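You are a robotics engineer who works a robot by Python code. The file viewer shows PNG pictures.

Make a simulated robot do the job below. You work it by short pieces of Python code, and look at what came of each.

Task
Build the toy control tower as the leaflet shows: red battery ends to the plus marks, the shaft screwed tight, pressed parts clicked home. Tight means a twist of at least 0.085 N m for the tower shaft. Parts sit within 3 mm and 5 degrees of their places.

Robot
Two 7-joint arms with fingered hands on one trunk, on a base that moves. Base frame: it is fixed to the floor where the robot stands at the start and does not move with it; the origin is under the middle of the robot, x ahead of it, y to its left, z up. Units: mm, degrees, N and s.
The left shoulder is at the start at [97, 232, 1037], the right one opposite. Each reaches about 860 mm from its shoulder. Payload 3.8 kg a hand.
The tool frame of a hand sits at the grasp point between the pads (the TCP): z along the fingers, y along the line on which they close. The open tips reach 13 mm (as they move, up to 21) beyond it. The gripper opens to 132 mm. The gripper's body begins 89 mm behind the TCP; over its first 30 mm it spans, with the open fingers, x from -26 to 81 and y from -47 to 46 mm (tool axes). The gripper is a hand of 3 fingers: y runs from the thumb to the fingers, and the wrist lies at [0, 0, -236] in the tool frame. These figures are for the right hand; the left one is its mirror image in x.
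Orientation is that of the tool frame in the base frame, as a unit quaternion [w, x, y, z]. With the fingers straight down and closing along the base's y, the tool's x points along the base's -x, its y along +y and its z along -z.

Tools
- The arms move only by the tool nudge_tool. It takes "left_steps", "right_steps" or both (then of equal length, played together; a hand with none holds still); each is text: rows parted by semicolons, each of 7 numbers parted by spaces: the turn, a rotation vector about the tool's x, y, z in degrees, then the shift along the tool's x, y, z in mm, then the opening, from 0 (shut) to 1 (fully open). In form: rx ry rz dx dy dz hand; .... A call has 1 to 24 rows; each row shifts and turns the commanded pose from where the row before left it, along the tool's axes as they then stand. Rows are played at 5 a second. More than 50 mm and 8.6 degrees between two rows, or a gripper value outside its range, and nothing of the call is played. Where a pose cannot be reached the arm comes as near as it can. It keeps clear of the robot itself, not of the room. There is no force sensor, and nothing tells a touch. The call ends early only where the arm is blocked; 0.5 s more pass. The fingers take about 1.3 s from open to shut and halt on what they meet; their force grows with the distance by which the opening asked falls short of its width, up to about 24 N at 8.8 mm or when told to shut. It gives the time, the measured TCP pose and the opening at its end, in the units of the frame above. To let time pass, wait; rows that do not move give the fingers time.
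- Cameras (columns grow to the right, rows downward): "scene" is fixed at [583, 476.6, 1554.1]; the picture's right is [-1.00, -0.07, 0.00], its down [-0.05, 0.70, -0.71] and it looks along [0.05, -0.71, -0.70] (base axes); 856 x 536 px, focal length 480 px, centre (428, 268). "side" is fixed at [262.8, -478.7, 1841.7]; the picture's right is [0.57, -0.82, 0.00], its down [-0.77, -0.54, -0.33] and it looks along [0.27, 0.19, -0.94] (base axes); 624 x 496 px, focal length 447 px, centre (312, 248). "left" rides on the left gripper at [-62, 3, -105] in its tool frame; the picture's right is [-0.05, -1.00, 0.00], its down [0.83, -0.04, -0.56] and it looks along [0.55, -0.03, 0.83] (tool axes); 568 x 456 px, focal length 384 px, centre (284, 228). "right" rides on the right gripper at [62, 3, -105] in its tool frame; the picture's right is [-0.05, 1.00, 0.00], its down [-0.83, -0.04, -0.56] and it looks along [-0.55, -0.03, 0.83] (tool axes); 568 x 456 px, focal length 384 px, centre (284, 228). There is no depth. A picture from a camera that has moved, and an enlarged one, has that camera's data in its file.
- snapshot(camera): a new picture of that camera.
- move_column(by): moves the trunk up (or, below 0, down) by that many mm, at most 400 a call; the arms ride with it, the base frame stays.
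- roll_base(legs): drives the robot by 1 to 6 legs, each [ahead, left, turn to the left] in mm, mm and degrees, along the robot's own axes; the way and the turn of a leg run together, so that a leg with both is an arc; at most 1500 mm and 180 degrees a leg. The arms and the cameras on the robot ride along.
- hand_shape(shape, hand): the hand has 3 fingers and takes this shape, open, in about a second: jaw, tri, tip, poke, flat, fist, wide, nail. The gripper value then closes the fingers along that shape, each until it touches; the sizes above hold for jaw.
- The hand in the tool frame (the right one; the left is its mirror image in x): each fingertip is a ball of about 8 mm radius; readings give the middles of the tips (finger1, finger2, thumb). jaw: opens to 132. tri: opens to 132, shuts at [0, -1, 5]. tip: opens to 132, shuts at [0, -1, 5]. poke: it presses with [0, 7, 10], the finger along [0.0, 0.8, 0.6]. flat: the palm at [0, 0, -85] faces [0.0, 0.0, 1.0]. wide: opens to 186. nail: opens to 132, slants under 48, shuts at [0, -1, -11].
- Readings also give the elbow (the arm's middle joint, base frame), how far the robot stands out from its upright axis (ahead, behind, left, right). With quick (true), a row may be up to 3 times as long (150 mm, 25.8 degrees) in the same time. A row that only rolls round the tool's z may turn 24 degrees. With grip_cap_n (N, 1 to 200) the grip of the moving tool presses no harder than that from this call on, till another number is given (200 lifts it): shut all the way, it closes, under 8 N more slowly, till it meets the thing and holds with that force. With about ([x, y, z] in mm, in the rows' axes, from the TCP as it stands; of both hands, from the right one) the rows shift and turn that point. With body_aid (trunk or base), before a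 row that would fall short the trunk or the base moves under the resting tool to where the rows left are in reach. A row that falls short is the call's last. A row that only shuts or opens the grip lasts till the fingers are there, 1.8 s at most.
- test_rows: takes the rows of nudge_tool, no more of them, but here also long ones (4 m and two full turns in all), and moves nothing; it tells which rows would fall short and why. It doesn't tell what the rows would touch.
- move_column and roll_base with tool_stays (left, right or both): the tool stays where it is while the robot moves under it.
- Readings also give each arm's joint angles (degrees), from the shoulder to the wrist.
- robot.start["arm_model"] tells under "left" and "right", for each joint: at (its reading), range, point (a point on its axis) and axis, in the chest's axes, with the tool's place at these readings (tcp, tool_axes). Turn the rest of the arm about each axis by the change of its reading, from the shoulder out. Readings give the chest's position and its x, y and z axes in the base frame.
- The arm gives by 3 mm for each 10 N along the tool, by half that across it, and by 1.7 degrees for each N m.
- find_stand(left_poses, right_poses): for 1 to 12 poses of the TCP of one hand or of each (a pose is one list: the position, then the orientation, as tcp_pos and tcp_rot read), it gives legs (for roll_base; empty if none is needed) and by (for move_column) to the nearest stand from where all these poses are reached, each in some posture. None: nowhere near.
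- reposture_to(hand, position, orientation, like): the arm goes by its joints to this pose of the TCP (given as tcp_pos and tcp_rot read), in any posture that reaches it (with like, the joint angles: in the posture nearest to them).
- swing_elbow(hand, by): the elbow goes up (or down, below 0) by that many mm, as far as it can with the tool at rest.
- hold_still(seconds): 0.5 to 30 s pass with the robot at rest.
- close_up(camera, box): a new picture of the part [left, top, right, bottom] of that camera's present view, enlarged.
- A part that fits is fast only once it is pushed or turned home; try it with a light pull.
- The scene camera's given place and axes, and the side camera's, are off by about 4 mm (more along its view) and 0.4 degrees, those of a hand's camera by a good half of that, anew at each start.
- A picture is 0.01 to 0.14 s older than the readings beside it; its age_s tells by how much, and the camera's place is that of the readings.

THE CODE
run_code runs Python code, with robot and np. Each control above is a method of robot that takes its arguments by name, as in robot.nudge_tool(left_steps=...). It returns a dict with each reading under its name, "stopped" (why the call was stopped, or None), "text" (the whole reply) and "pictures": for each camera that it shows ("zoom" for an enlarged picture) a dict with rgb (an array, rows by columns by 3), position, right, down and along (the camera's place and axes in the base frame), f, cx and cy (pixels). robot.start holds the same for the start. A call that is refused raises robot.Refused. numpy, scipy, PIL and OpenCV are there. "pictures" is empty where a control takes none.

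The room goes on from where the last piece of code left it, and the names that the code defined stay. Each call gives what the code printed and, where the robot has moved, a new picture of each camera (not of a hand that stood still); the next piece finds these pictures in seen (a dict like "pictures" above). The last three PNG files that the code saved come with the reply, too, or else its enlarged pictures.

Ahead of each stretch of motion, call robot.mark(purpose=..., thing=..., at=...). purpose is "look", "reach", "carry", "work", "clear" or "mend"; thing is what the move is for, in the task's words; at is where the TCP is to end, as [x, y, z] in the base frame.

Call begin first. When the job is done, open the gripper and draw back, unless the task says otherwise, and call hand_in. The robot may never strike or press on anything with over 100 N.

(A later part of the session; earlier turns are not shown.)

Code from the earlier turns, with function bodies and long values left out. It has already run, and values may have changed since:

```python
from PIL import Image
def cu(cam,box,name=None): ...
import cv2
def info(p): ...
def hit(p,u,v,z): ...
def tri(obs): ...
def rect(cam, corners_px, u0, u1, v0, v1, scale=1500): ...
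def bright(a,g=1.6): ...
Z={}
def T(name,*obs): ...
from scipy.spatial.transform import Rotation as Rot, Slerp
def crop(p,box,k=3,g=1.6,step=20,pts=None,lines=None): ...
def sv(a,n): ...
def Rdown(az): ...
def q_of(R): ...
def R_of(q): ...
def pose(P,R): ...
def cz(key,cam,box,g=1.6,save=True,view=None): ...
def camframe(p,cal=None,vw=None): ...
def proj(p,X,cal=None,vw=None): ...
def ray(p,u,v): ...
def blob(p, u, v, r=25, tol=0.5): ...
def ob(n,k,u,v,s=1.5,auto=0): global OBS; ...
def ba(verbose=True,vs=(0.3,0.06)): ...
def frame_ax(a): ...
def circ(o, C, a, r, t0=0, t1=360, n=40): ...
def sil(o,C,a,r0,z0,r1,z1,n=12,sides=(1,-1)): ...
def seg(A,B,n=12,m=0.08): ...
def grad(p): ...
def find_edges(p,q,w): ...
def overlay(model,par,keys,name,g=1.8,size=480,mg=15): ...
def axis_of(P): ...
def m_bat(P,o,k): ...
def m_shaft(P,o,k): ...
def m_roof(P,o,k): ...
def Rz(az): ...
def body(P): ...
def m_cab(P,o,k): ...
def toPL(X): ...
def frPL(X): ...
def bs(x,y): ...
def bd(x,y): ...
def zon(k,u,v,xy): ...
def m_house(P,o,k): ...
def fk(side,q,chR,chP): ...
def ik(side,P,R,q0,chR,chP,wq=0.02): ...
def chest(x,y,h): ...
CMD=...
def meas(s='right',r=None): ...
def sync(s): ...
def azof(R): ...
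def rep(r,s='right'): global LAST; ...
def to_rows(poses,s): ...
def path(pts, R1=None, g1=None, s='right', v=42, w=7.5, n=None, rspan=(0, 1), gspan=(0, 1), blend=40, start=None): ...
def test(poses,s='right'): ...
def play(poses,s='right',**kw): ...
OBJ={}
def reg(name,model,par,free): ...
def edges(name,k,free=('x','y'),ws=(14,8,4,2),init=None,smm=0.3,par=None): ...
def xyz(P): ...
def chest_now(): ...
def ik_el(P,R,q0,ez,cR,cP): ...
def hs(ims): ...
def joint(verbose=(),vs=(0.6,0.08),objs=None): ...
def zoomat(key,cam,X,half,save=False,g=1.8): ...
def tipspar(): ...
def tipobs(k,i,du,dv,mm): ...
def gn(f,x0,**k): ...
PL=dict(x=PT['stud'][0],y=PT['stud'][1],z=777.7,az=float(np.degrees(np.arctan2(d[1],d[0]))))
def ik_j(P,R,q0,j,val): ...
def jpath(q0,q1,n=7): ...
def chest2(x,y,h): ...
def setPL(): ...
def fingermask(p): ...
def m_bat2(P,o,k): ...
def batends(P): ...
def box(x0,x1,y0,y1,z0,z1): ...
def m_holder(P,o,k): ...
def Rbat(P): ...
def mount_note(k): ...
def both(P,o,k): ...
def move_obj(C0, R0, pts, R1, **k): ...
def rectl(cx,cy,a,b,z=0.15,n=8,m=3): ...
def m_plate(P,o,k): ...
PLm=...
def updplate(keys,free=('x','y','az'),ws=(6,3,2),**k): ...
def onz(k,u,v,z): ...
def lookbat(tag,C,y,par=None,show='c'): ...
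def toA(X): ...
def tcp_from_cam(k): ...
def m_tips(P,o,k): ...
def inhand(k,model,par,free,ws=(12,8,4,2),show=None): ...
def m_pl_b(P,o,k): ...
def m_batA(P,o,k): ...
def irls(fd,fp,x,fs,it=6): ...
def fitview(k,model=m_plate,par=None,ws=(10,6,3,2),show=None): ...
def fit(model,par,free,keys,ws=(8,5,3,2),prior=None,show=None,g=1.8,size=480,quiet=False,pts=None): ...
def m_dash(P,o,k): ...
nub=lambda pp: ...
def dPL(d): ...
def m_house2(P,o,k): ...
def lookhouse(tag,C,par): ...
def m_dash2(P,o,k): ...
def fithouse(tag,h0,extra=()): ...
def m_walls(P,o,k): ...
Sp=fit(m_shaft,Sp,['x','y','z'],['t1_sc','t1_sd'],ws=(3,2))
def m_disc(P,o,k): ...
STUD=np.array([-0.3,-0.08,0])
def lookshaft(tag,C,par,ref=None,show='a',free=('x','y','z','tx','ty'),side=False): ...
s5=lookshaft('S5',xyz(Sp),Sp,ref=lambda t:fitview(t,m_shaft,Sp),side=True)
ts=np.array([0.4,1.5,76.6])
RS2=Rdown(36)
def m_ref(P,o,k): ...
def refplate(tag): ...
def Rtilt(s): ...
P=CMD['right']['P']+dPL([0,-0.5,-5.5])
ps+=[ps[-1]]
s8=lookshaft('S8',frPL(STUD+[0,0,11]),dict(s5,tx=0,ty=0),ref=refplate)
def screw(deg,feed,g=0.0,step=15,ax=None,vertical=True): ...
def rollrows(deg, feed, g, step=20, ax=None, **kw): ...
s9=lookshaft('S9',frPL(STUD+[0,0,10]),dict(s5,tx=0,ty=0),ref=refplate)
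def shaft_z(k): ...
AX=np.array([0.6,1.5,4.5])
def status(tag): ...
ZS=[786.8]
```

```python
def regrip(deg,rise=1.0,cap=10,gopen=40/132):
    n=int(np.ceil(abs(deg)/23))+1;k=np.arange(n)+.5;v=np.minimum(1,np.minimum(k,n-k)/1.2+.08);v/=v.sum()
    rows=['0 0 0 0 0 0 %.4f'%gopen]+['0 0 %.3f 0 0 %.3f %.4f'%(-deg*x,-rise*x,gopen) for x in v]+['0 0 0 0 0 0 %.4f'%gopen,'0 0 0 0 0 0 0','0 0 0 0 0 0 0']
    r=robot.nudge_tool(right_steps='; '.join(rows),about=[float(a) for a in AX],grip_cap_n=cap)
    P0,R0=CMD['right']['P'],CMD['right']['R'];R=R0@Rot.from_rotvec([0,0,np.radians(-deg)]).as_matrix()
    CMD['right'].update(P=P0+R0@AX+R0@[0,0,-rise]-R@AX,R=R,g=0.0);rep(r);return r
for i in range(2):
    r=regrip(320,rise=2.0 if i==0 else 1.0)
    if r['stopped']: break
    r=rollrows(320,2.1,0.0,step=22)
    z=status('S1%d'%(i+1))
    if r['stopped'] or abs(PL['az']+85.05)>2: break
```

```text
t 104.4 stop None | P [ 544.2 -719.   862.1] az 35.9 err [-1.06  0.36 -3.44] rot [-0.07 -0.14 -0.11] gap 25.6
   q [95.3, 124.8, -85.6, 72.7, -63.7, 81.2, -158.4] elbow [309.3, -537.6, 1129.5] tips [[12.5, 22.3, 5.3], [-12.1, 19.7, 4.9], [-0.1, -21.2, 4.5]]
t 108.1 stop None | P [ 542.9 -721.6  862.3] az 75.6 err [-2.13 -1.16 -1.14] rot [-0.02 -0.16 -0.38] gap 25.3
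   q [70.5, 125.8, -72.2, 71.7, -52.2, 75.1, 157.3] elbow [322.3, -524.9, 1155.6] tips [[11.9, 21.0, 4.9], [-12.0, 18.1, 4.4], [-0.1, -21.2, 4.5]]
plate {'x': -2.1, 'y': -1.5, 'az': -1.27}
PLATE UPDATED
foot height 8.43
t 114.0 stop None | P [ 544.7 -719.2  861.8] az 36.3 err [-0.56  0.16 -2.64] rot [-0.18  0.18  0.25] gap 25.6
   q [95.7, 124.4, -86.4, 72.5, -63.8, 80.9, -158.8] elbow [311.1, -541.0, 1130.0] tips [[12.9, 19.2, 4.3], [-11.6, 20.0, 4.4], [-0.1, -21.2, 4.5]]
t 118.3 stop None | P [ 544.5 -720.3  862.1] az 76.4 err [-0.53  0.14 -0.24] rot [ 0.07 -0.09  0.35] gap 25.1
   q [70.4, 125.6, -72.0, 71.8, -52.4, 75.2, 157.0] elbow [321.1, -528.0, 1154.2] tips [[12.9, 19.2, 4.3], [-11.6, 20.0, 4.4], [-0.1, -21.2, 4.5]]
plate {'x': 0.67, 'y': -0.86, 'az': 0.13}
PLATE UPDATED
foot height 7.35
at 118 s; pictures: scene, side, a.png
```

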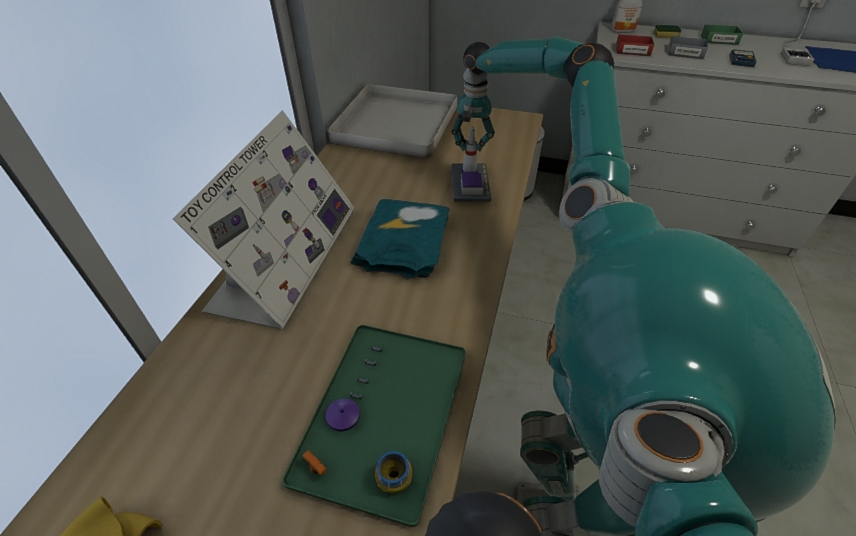

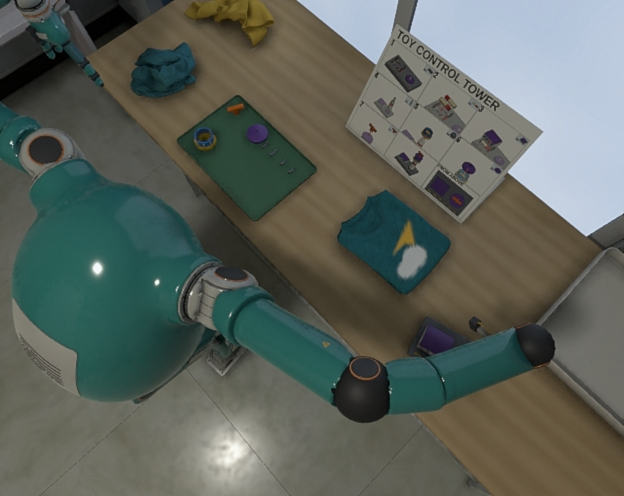

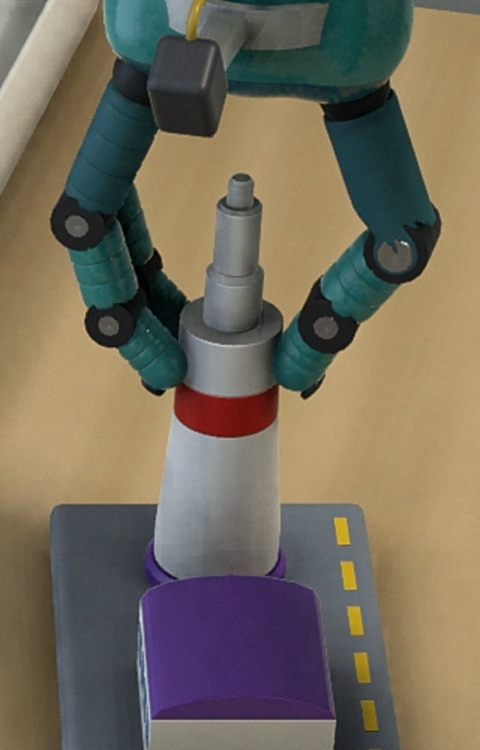

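```python
def regrip(deg,rise=1.0,cap=10,gopen=40/132):
    P0,R0=CMD['right']['P'],CMD['right']['R'];C0=P0+R0@AX;d=frPL(STUD)-np.array([-0.8,-0.4,0])-C0;d[2]=rise;print('recentre',d)
    n=int(np.ceil(abs(deg)/23))+1;k=np.arange(n)+.5;v=np.minimum(1,np.minimum(k,n-k)/1.2+.08);v/=v.sum()
    rows=['0 0 0 0 0 0 %.4f'%gopen];R=R0.copy()
    for x in v:
        rows.append('0 0 %.3f %.3f %.3f %.3f %.4f'%(-deg*x,*(R.T@d*x),gopen));R=R@Rot.from_rotvec([0,0,np.radians(-deg*x)]).as_matrix()
    rows+=['0 0 0 0 0 0 %.4f'%gopen,'0 0 0 0 0 0 0','0 0 0 0 0 0 0']
    r=robot.nudge_tool(right_steps='; '.join(rows),about=[float(a) for a in AX],grip_cap_n=cap)
    CMD['right'].update(P=C0+d-R@AX,R=R,g=0.0);rep(r);return r
r=regrip(320,rise=1.2)
r=rollrows(320,2.3,0.0,step=22);z=status('S13')
```

```text
recentre [-0.95 -1.95  1.2 ]
t 124.1 stop None | P [ 543.6 -721.1  863.8] az 36.3 err [-0.71  0.21  0.26] rot [0.11 0.04 0.25] gap 24.5
   q [96.8, 124.5, -86.6, 71.8, -64.2, 81.9, -159.1] elbow [309.6, -538.3, 1128.9] tips [[11.9, 21.4, 4.9], [-11.6, 20.0, 4.4], [-0.1, -21.2, 4.5]]
t 127.8 stop None | P [ 545.1 -719.9  859.9] az 76.3 err [ 1.02  2.49 -1.34] rot [ 0.05 -0.25  0.28] gap 6.1
   q [68.4, 125.6, -71.0, 71.4, -51.2, 74.7, 156.5] elbow [325.3, -527.0, 1156.9] tips [[12.0, 6.3, 3.1], [-11.3, 8.1, 2.7], [-0.6, -4.5, -0.3]]
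plate {'x': 1.12, 'y': -1.56, 'az': 1.26}
PLATE UPDATED
foot height 7.38
at 128 s; pictures: scene, right, side, a.png
```

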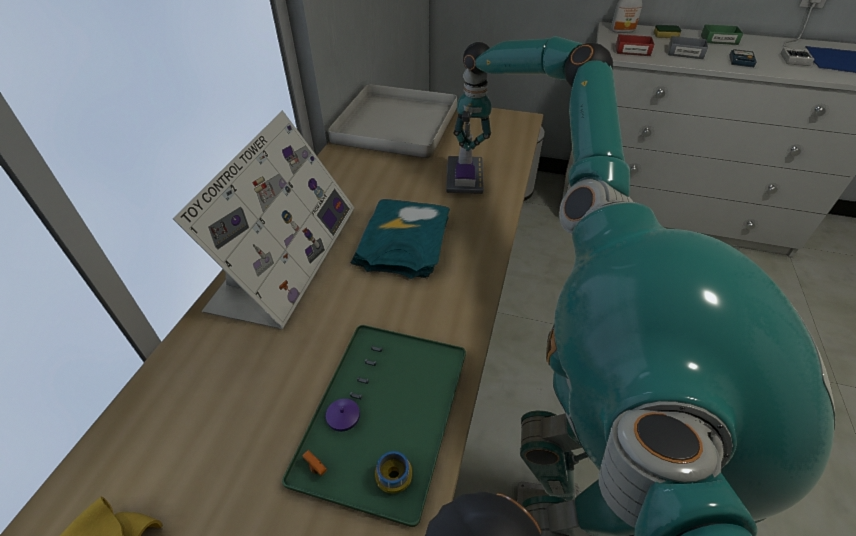

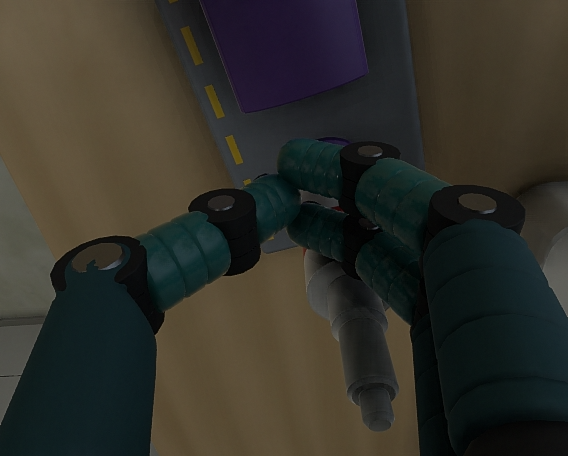

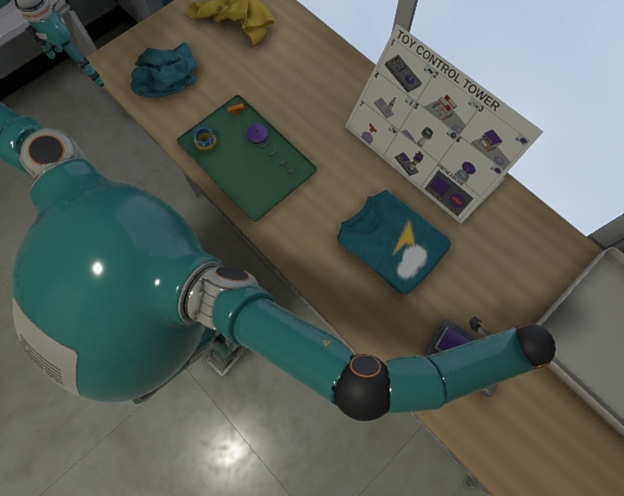

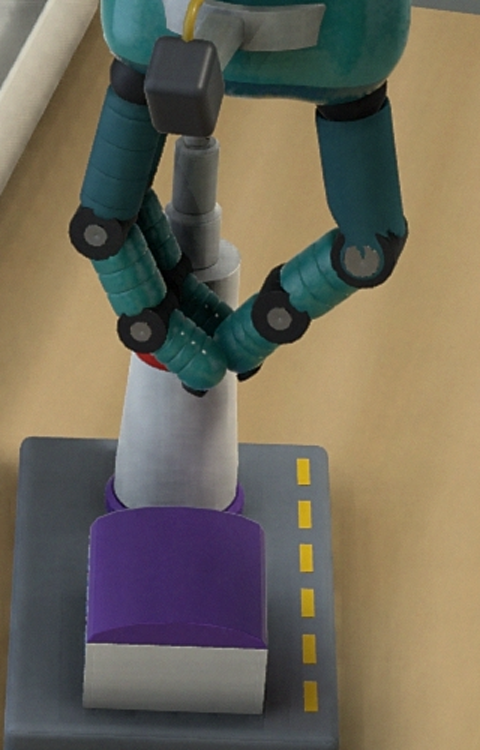

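```python
r=robot.hold_still(seconds=0.6);rep(r)
zoomat('T1s','scene',[560,-720,820],50,True,2.2);zoomat('T1d','side',[560,-720,800],60,True,1.8);zoomat('T1','right',[560,-700,800],200,True,2.4)
```

```text
t 128.6 stop None | P [ 545.2 -720.   860.2] az 76.3 err [ 1.12  2.39 -1.04] rot [ 0.05 -0.25  0.28] gap 4.6
   q [68.4, 125.6, -71.0, 71.4, -51.2, 74.6, 156.5] elbow [325.3, -527.0, 1156.9] tips [[12.0, 6.3, 3.1], [-12.5, 7.2, 3.4], [-0.3, -2.9, 0.2]]
at 129 s; pictures: scene, side, T1s.png, T1d.png, T1.png
```

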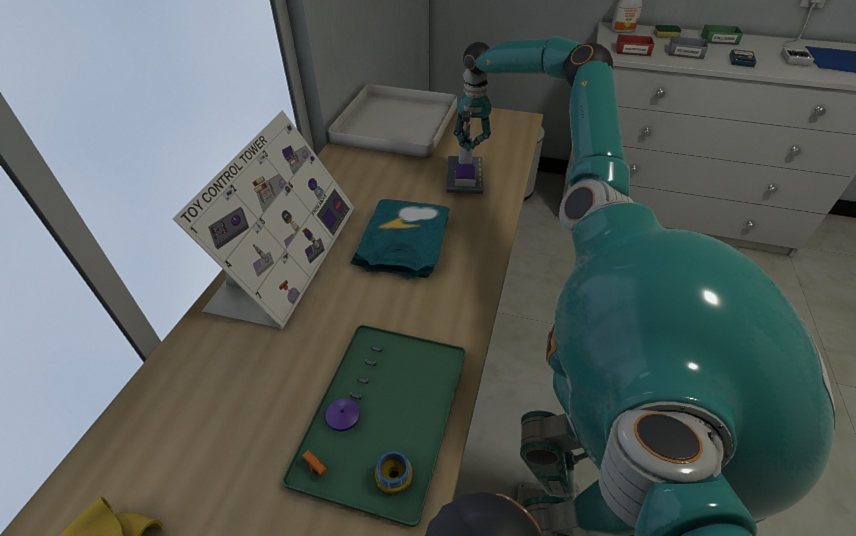

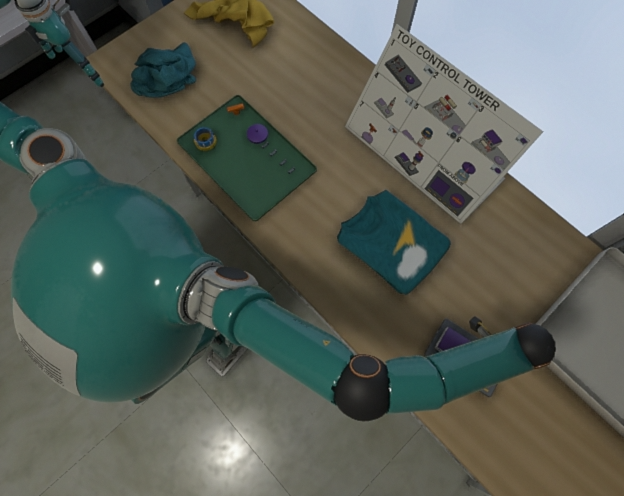

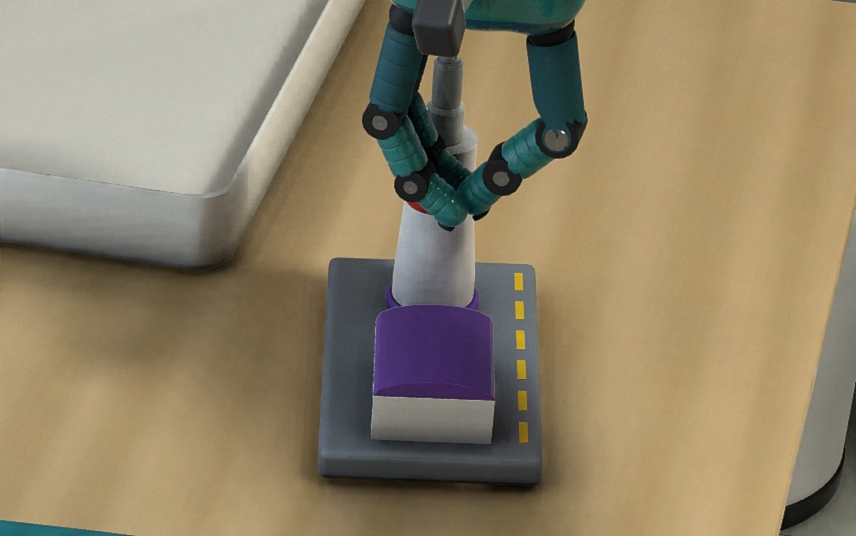

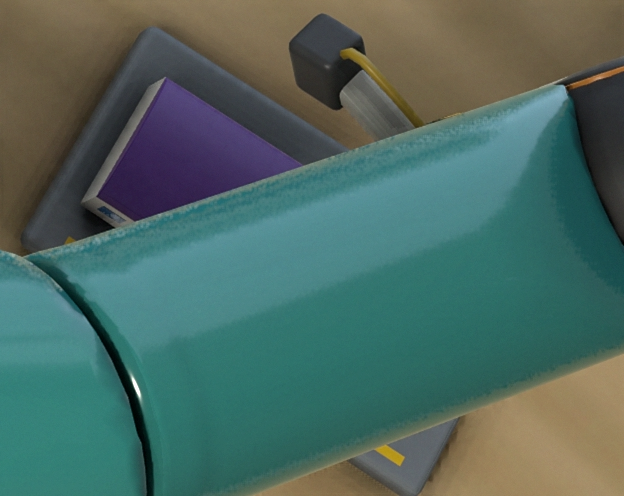

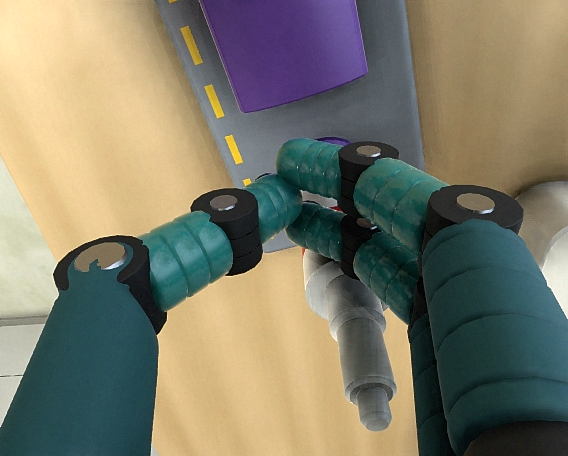

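```python
def relocate(k,u0,v0,u5,v5):
    a=hit(Z[k],u0,v0,PL['z']);b=hit(Z[k],u5,v5,PL['z']);az=np.degrees(np.arctan2(*(a-b)[1::-1]))
    o=a-Rz(az)@[PLm['d0'],PLm['dy'],0];return dict(PLm,x=o[0],y=o[1],az=az)
for k in('T1s','T1d','T1'): fingermask(Z[k])
p=relocate('T1s',518.5,281.5,523.5,432.5);p=fit(m_ref,p,['x','y','az'],['T1s','T1d'],ws=(6,3,2),show='a',g=2.2)
PLm.update(p);PL.update({f:PLm[f] for f in('x','y','z','az')})
print('centre moved',frPL([-45,0,0])-(np.array([545.2,-720.1,777.8])+Rz(-85.2)@[-45,0,0]))
zoomat('T2s','scene',frPL([0,0,60]),60);fingermask(Z['T2s'])
zoomat('T2k','right',frPL([-60,-10,0]),75);fingermask(Z['T2k']);fitview('T2k',m_ref)
zoomat('T2','right',frPL([0,0,100]),45);fingermask(Z['T2'])
C=frPL(STUD+[0,0,6]);s=fit(m_shaft,dict(Sp,x=C[0],y=C[1],z=C[2],tx=0,ty=0),['x','z'],['T2s'],ws=(6,3,2),show='b',g=2.2);print(toPL(xyz(s)))
print('shaft in tool',meas()[1].T@(frPL(STUD)-tcp_from_cam('T2k')))
sv(hs([crop(Z[k],b,5,2.4,0) for k,b in(('S12s',[360,330,490,420]),('T2s',[360,330,490,420]))]),'c')
```

```text
{'x': 558.5, 'y': -760.73, 'az': -89.55} sd [0.05 0.06 0.04] med 0.19 n 317
centre moved [ 16.72 -40.48   0.  ]
view T2k [-0.06  2.1   1.13 -0.1  -0.02 -0.01] med 0.13 n 98
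{'x': 558.12, 'z': 785.12} sd [0.07 0.15] med 0.35 n 78
[-0.3  -0.38  7.32]
shaft in tool [-34.23  22.13  82.75]
at 129 s; pictures: a.png, b.png, c.png
```

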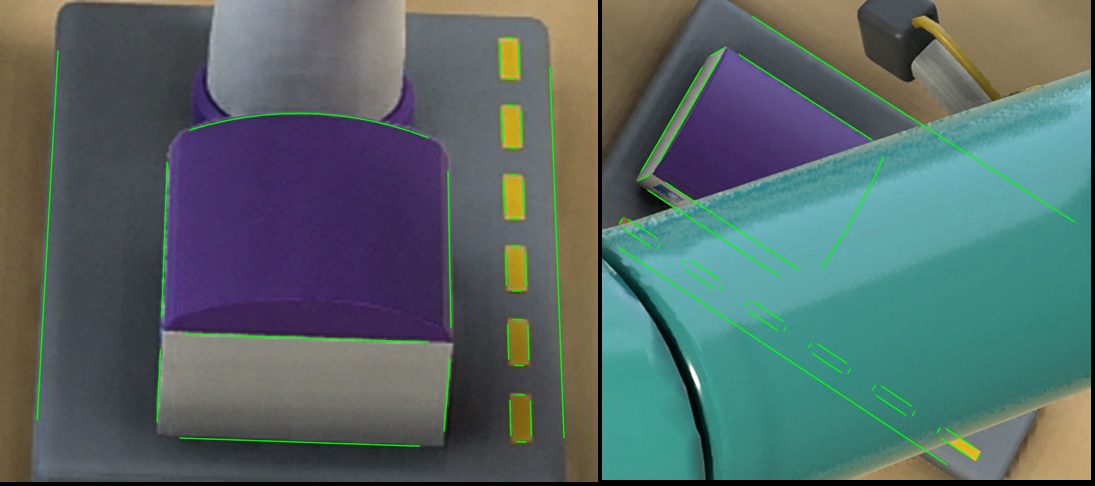

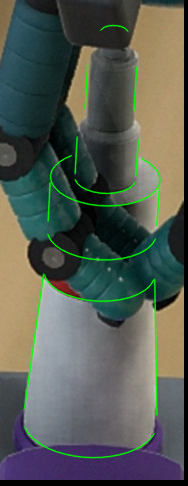

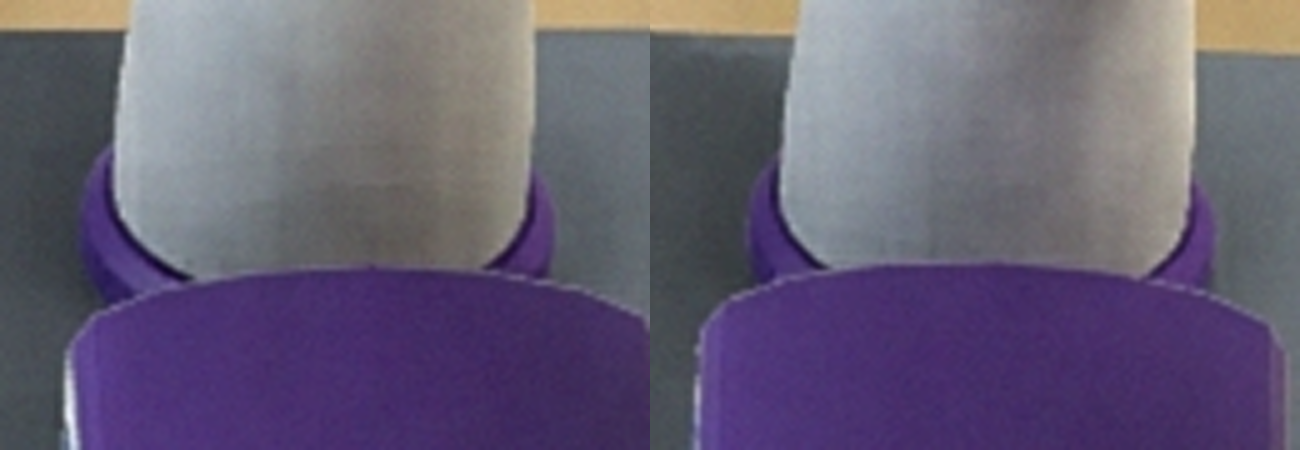

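```python
robot.mark(purpose='mend',thing='tower shaft that rolled out of the fingers; base that slid',at=frPL([0,0,83]).tolist())
P,R=CMD['right']['P'],CMD['right']['R'];g=52/132
AX=np.array([0.3,1.5,4.5])
Cc=frPL(STUD)-np.array([-0.8,-0.4,0]);Cc[2]=P[2]-4.5+0.8
t=R.T@(Cc-R@AX-P);print(t)
ps=[(P+R@[4,0,0],R,0.0),(P+R@[9,0,0],R,0.1)]
ps+=path([P+R@[9,t[1],0],P+R@t],g1=g,start=(P+R@[9,0,0],R,0.1),n=8,gspan=(0,.25),blend=6)
R1=Rdown(azof(R));Pn=ps[-1][0]
if test(ps):
    r=play(ps,grip_cap_n=200)
    zoomat('T3k','right',frPL([-60,-10,0]),75);fingermask(Z['T3k']);fitview('T3k',m_ref);print('shaft in tool',meas()[1].T@(frPL(STUD)-tcp_from_cam('T3k')))
    zoomat('T3','right',frPL([0,0,90]),30,True,3.0)
    ZS=[785.0];status('T3')
```

```text
[-33.16  22.3   -0.8 ]
10 rows: every row is in reach
right fingertips at the last pose, as now bent (base frame): [[566.0, -749.0, 858.0], [561.0, -773.0, 858.0], [554.0, -759.0, 861.0]]
t 131.5 stop None | P [ 557.4 -759.3  859.9] az 76.4 err [-0.29  0.66 -2.14] rot [-0.02 -0.16  0.35] gap 52.0
   q [66.8, 117.4, -66.3, 55.2, -53.8, 81.1, 150.6] elbow [357.0, -538.6, 1125.7] tips [[11.7, 34.0, 4.6], [-11.9, 33.9, 5.2], [-0.2, -35.0, 4.4]]
view T3k [-0.45  2.6   0.22 -0.12 -0.02 -0.02] med 0.12 n 109
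shaft in tool [ 0.16  2.06 82.46]
plate {'x': 0.16, 'y': 0.11, 'az': 0.03}
foot height 6.9
at 132 s; pictures: scene, right, side, T3.png, a.png
```

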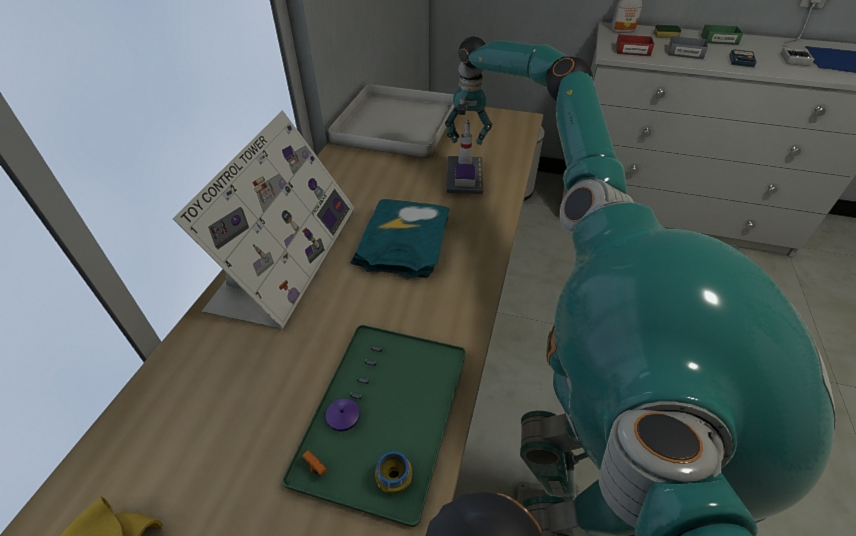

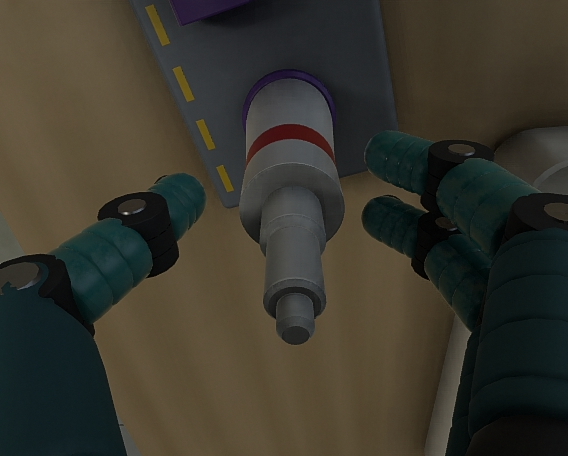

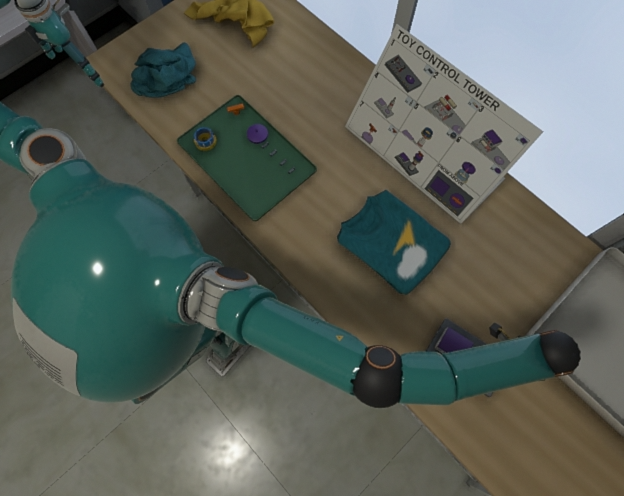

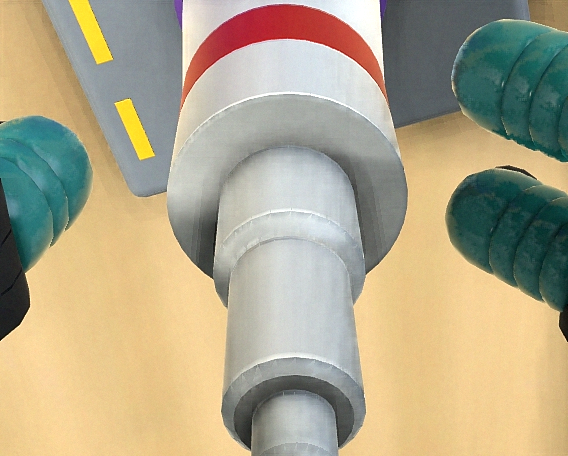

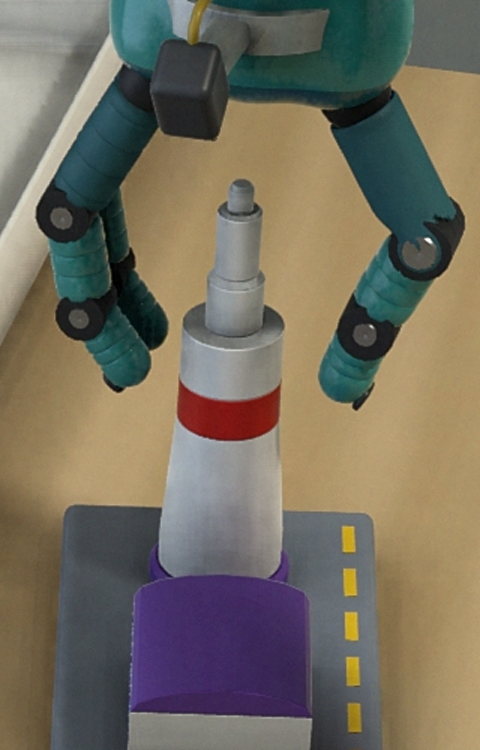

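```python
robot.mark(purpose='work',thing='tower shaft, last twist to make sure it is tight',at=frPL([0,0,83]).tolist())
AX=np.array([0.2,1.7,4.5])
r=rollrows(-135,0,lambda n:np.linspace(50,38,n)/132,step=23)
P,R=CMD['right']['P'],CMD['right']['R'];g=18/132
r=play([(P,R,g),(P,R,g),(P+[0,0,-1],R,g)])
def texshot(tag):
    zoomat(tag,'right',frPL([0,0,105]),20,False);return crop(Z[tag],[100,0,468,456],1.4,3.2,0)
i0=texshot('T4');status('T4');az0=PL['az']
r=rollrows(15,0,g,step=5)
i1=texshot('T5');status('T5');print('plate turned',PL['az']-az0)
sv(hs([i0,i1]),'b')
```

```text
t 133.4 stop None | P [ 559.8 -760.   860.8] az -148.7 err [-0.64  1.53 -1.24] rot [-0.08 -0.14  0.32] gap 38.7
   q [66.9, 116.3, -65.2, 53.7, -54.9, 82.1, 15.6] elbow [358.7, -538.7, 1121.9] tips [[11.9, 27.6, 4.8], [-11.9, 27.4, 5.4], [-0.4, -27.7, 4.4]]
t 135.1 stop None | P [ 559.9 -760.4  860.6] az -148.7 err [-0.54  1.13 -0.44] rot [-0.19 -0.17  0.32] gap 23.7
   q [66.9, 116.3, -65.2, 53.6, -54.9, 82.1, 15.5] elbow [358.7, -538.7, 1121.9] tips [[11.8, 21.5, 5.7], [-12.3, 20.2, 5.9], [0.0, -19.2, 3.7]]
plate {'x': 0.16, 'y': 0.1, 'az': 0.03}
foot height 6.86
t 136.6 stop None | P [ 557.7 -762.4  860. ] az -163.3 err [-2.35 -0.64 -1.04] rot [0.1  0.13 0.68] gap 23.7
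   q [65.5, 116.3, -64.4, 53.4, -54.6, 82.1, 29.9] elbow [358.7, -538.7, 1121.9] tips [[12.7, 19.2, 5.9], [-12.1, 20.9, 5.1], [0.0, -19.2, 3.7]]
plate {'x': -0.38, 'y': 0.73, 'az': -1.87}
PLATE UPDATED
foot height 6.81
plate turned -1.8655047215156912
at 137 s; pictures: scene, right, side, a.png, b.png
```

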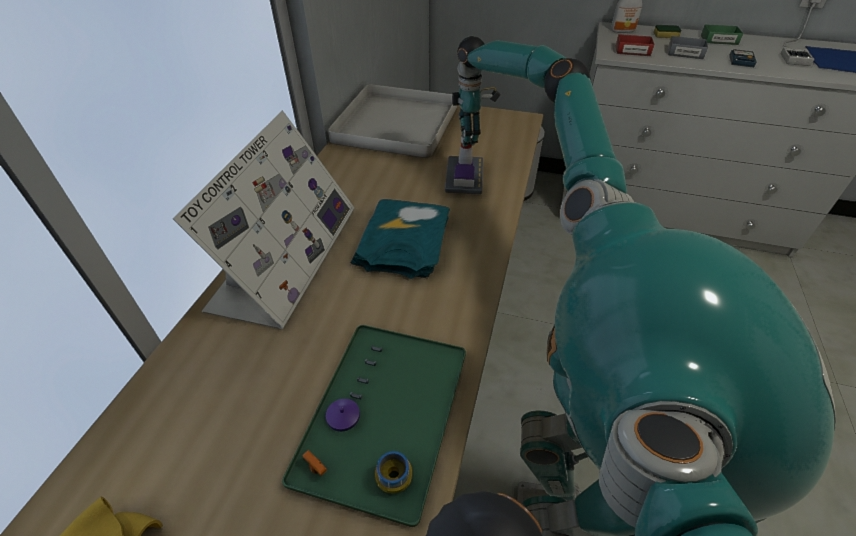

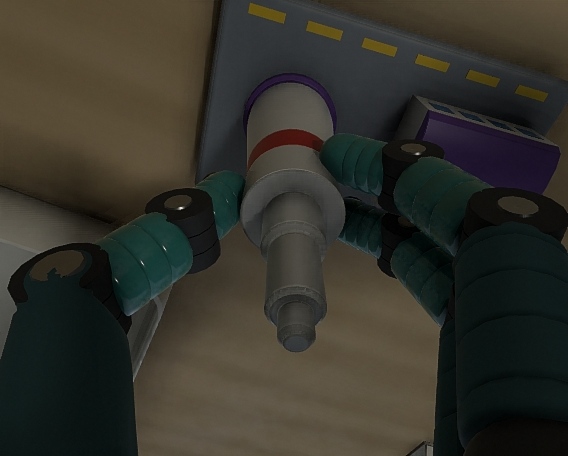

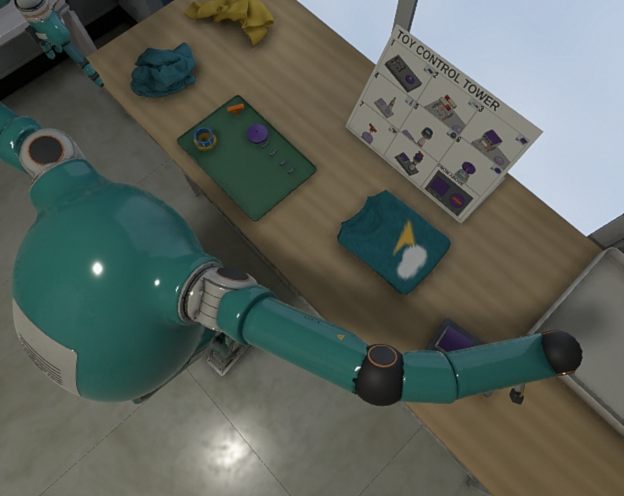

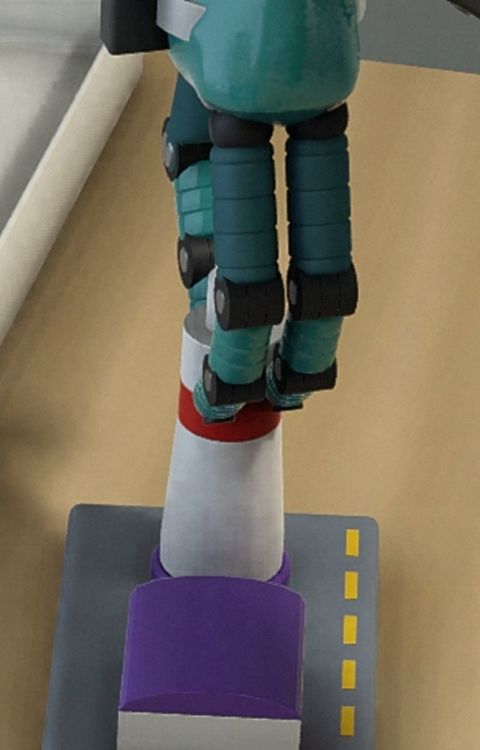

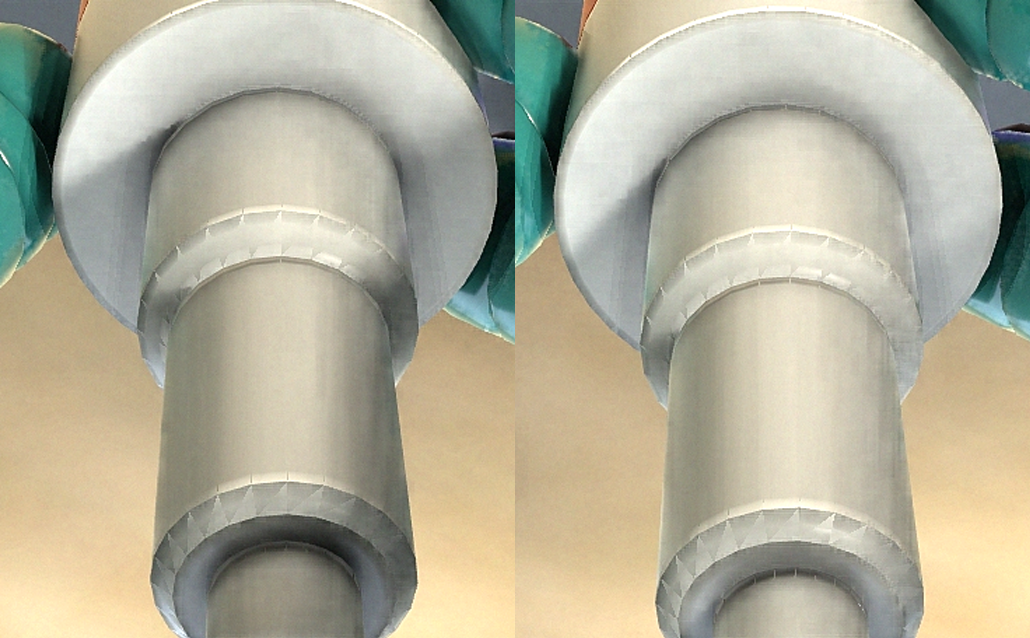

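```python
robot.mark(purpose='mend',thing='base of the toy control tower, slide back to its place',at=(CMD['right']['P']+[-12,37,0]).tolist())
P,R=CMD['right']['P'],CMD['right']['R']
ps=path([P+[-12,38,0]],n=9);ps+=[ps[-1]]
r=play(ps)
zoomat('T6s','scene',[550,-700,820],50,True,2.2)
```

```text
t 138.7 stop None | P [ 549.2 -724.5  860.4] az -163.9 err [ 1.15 -0.74 -0.64] rot [-0.24  0.08  0.1 ] gap 23.7
   q [64.3, 125.1, -68.1, 70.1, -50.1, 74.4, 36.0] elbow [330.5, -525.7, 1158.3] tips [[11.4, 18.3, 5.2], [-12.4, 20.2, 5.4], [0.0, -19.2, 3.7]]
at 139 s; pictures: scene, right, side, T6s.png
```

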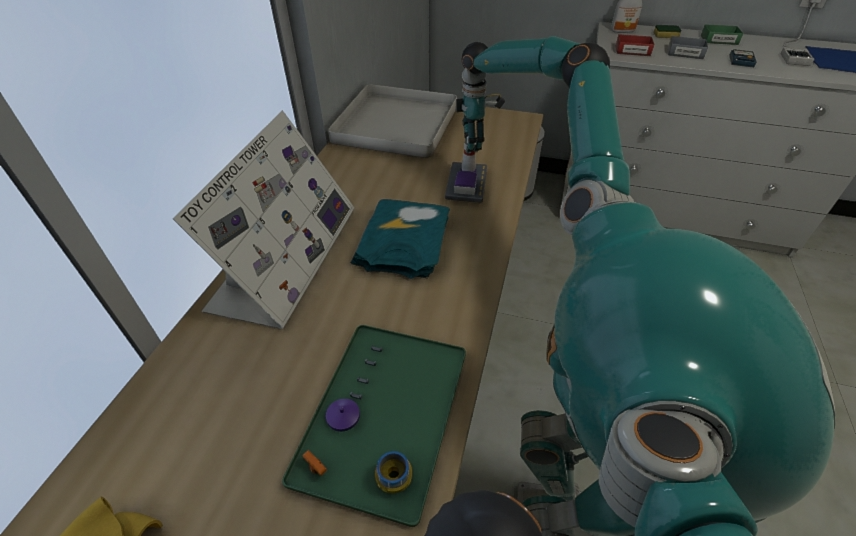

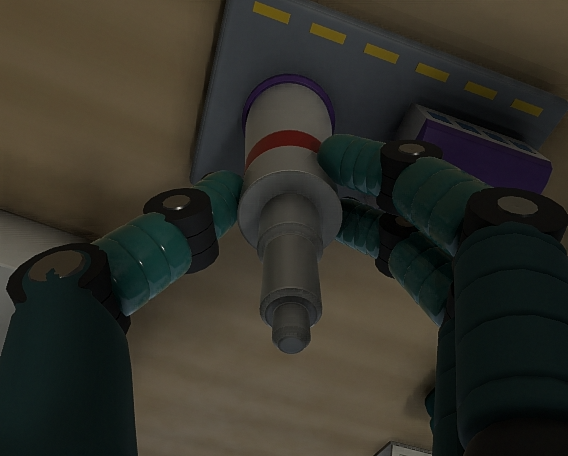

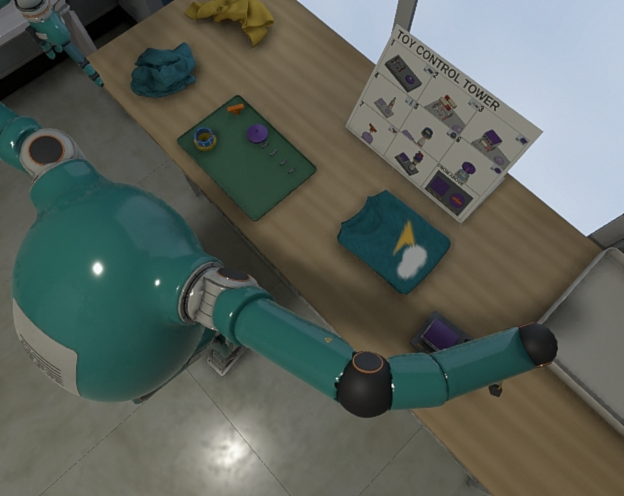

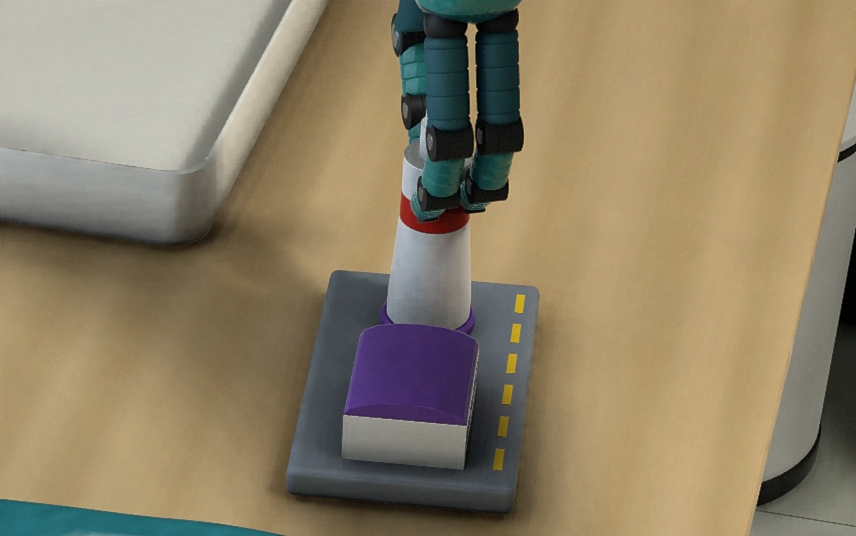

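```python
az1=PL['az'];fingermask(Z['T6s'])
p=relocate('T6s',520,304,498.5,459.5);p=fit(m_ref,p,['x','y','az'],['T6s'],ws=(6,3,2))
PLm.update(p);PL.update({f:PLm[f] for f in('x','y','z','az')});print('plate turned',PL['az']-az1,'centre from start',frPL([-45,0,0])-(np.array([545.2,-720.1,777.8])+Rz(-85.2)@[-45,0,0]))
i2=texshot('T6');status('T6')
def facet(k):
    # unwrap the shoulder chamfers round the shaft's axis as seen in picture k, in tool angle
    s=fit(m_shaft,dict(Sp,**dict(zip('xyz',FS[k]))),['x','y'],[k],ws=(20,10,5,3),quiet=True)
    o=camframe(Z[k])[0];rows=[]
    for r_,h in [(8.95,99.5+d) for d in np.arange(-1.5,2.6,.12)]+[(7.1,120.5+d) for d in np.arange(-1.5,2.6,.12)]:
        q=proj(Z[k],circ(o,xyz(s)+[0,0,h],[0,0,1],r_,-50,50,1000)).astype(np.float32)-.5
        rows.append(cv2.remap(Z[k]['rgb'],q[None,:,0],q[None,:,1],cv2.INTER_CUBIC)[0])
    a=np.array(rows).astype(np.float32).mean(-1);a=a-cv2.GaussianBlur(a,(0,0),12);a=np.clip(128+a*14,0,255).astype(np.uint8)
    a=cv2.resize(a,None,fx=1,fy=3);a[:,500]=0;return a
C5=np.array([558.5,-760.4,784.7]);FS={'T4':C5,'T5':C5+[-.3,.5,0],'T6':frPL(STUD+[0,0,6.9])}
Image.fromarray(np.vstack([facet(k) for k in('T4','T5','T6')])).save('b.png');sv(hs([i1,i2]),'a')
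```

```text
{'x': 548.65, 'y': -724.15, 'az': -95.1} sd [0.07 0.11 0.05] med 0.12 n 231
plate turned -3.678586303283822 centre from start [11.22 -4.07  0.  ]
plate {'x': -0.02, 'y': -0.01, 'az': -0.01}
foot height 6.89
at 139 s; pictures: b.png, a.png
```

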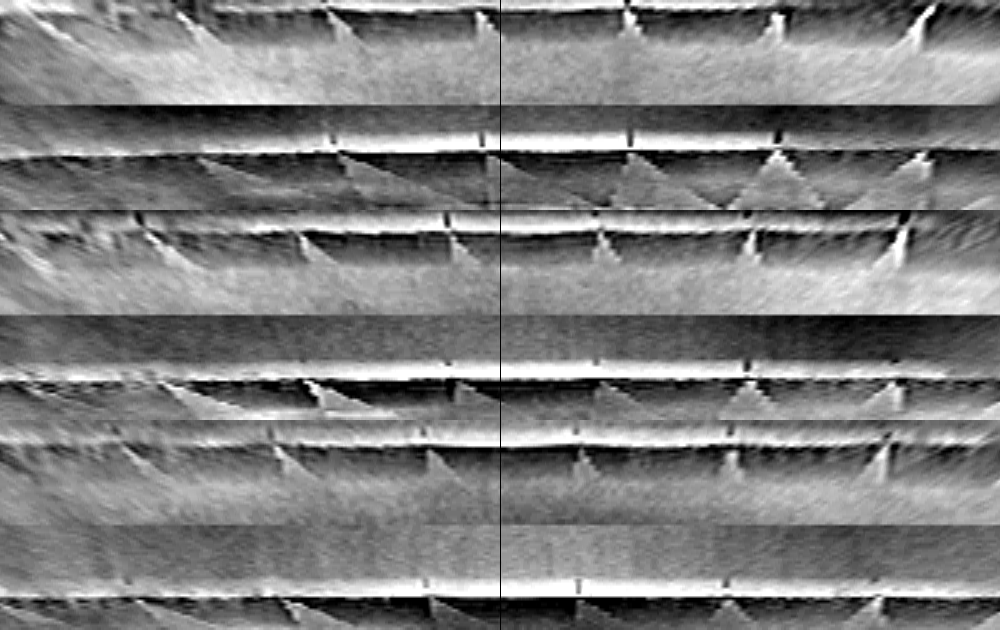

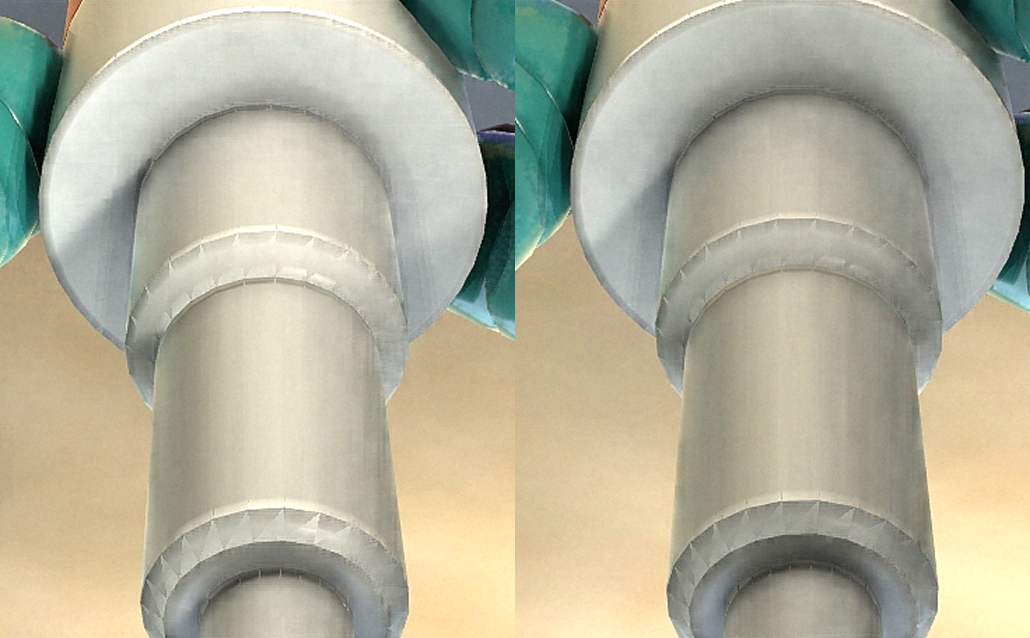

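```python
robot.mark(purpose='clear',thing='tower shaft',at=frPL([0,0,165]).tolist())
P,R=CMD['right']['P'],CMD['right']['R']
r=play([(P,R,50/132)],grip_cap_n=200)
Cp=OBJ['CB']['par'];RC=Rdown(-90);GC=xyz(Cp)+[0,0,34.8]-RC@[0,1,0]
robot.mark(purpose='reach',thing='cab',at=GC.tolist())
OFFT=np.array([-1.3,1.2,-2.4])
ps=path([P+[0,0,95],P+[15,110,95],GC-OFFT+[-5,-50,95],GC-OFFT+[0,0,28]],RC,g1=66/132,blend=40,v=47,rspan=(.12,.8),gspan=(.0,.5));ps+=[ps[-1]]
if test(ps):
    r=play(ps)
    zoomat('C4','right',xyz(Cp)+[0,0,25],45,True,2.2);zoomat('Pd3','side',frPL([-30,0,50]),65,True,1.7)
```

```text
t 139.9 stop None | P [ 549.6 -721.8  860.9] az -163.4 err [ 1.55  1.96 -0.14] rot [ 0.   -0.    0.55] gap 51.2
   q [64.3, 125.1, -68.2, 70.3, -50.0, 74.5, 35.9] elbow [330.5, -525.7, 1158.3] tips [[11.3, 32.5, 4.6], [-11.7, 32.9, 5.0], [-0.1, -35.4, 3.4]]
25 rows: every row is in reach
right fingertips at the last pose, as now bent (base frame): [[625.0, 146.0, 822.0], [625.0, 170.0, 822.0], [693.0, 159.0, 823.0]]
t 145.4 stop None | P [659.3 158.5 827.8] az -90.0 err [-4.26  0.71 -0.23] rot [ 0.   -0.16 -0.  ] gap 64.9
   q [126.1, 13.9, -72.3, 81.7, -87.8, 93.2, 92.9] elbow [641.2, -140.9, 1046.9] tips [[11.9, 40.5, 4.9], [-12.6, 41.7, 5.5], [0.5, -41.8, 4.3]]
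t 145.7 stop None | P [659.3 158.1 827.3] az -90.0 err [-4.26  0.31 -0.73] rot [ 0.   -0.16 -0.  ] gap 64.9
   q [126.0, 14.0, -72.4, 81.8, -87.9, 93.1, 93.0] elbow [641.2, -140.9, 1046.9] tips [[11.9, 40.5, 4.9], [-12.6, 41.7, 5.5], [0.5, -41.8, 4.3]]
at 146 s; pictures: scene, right, side, C4.png, Pd3.png
```

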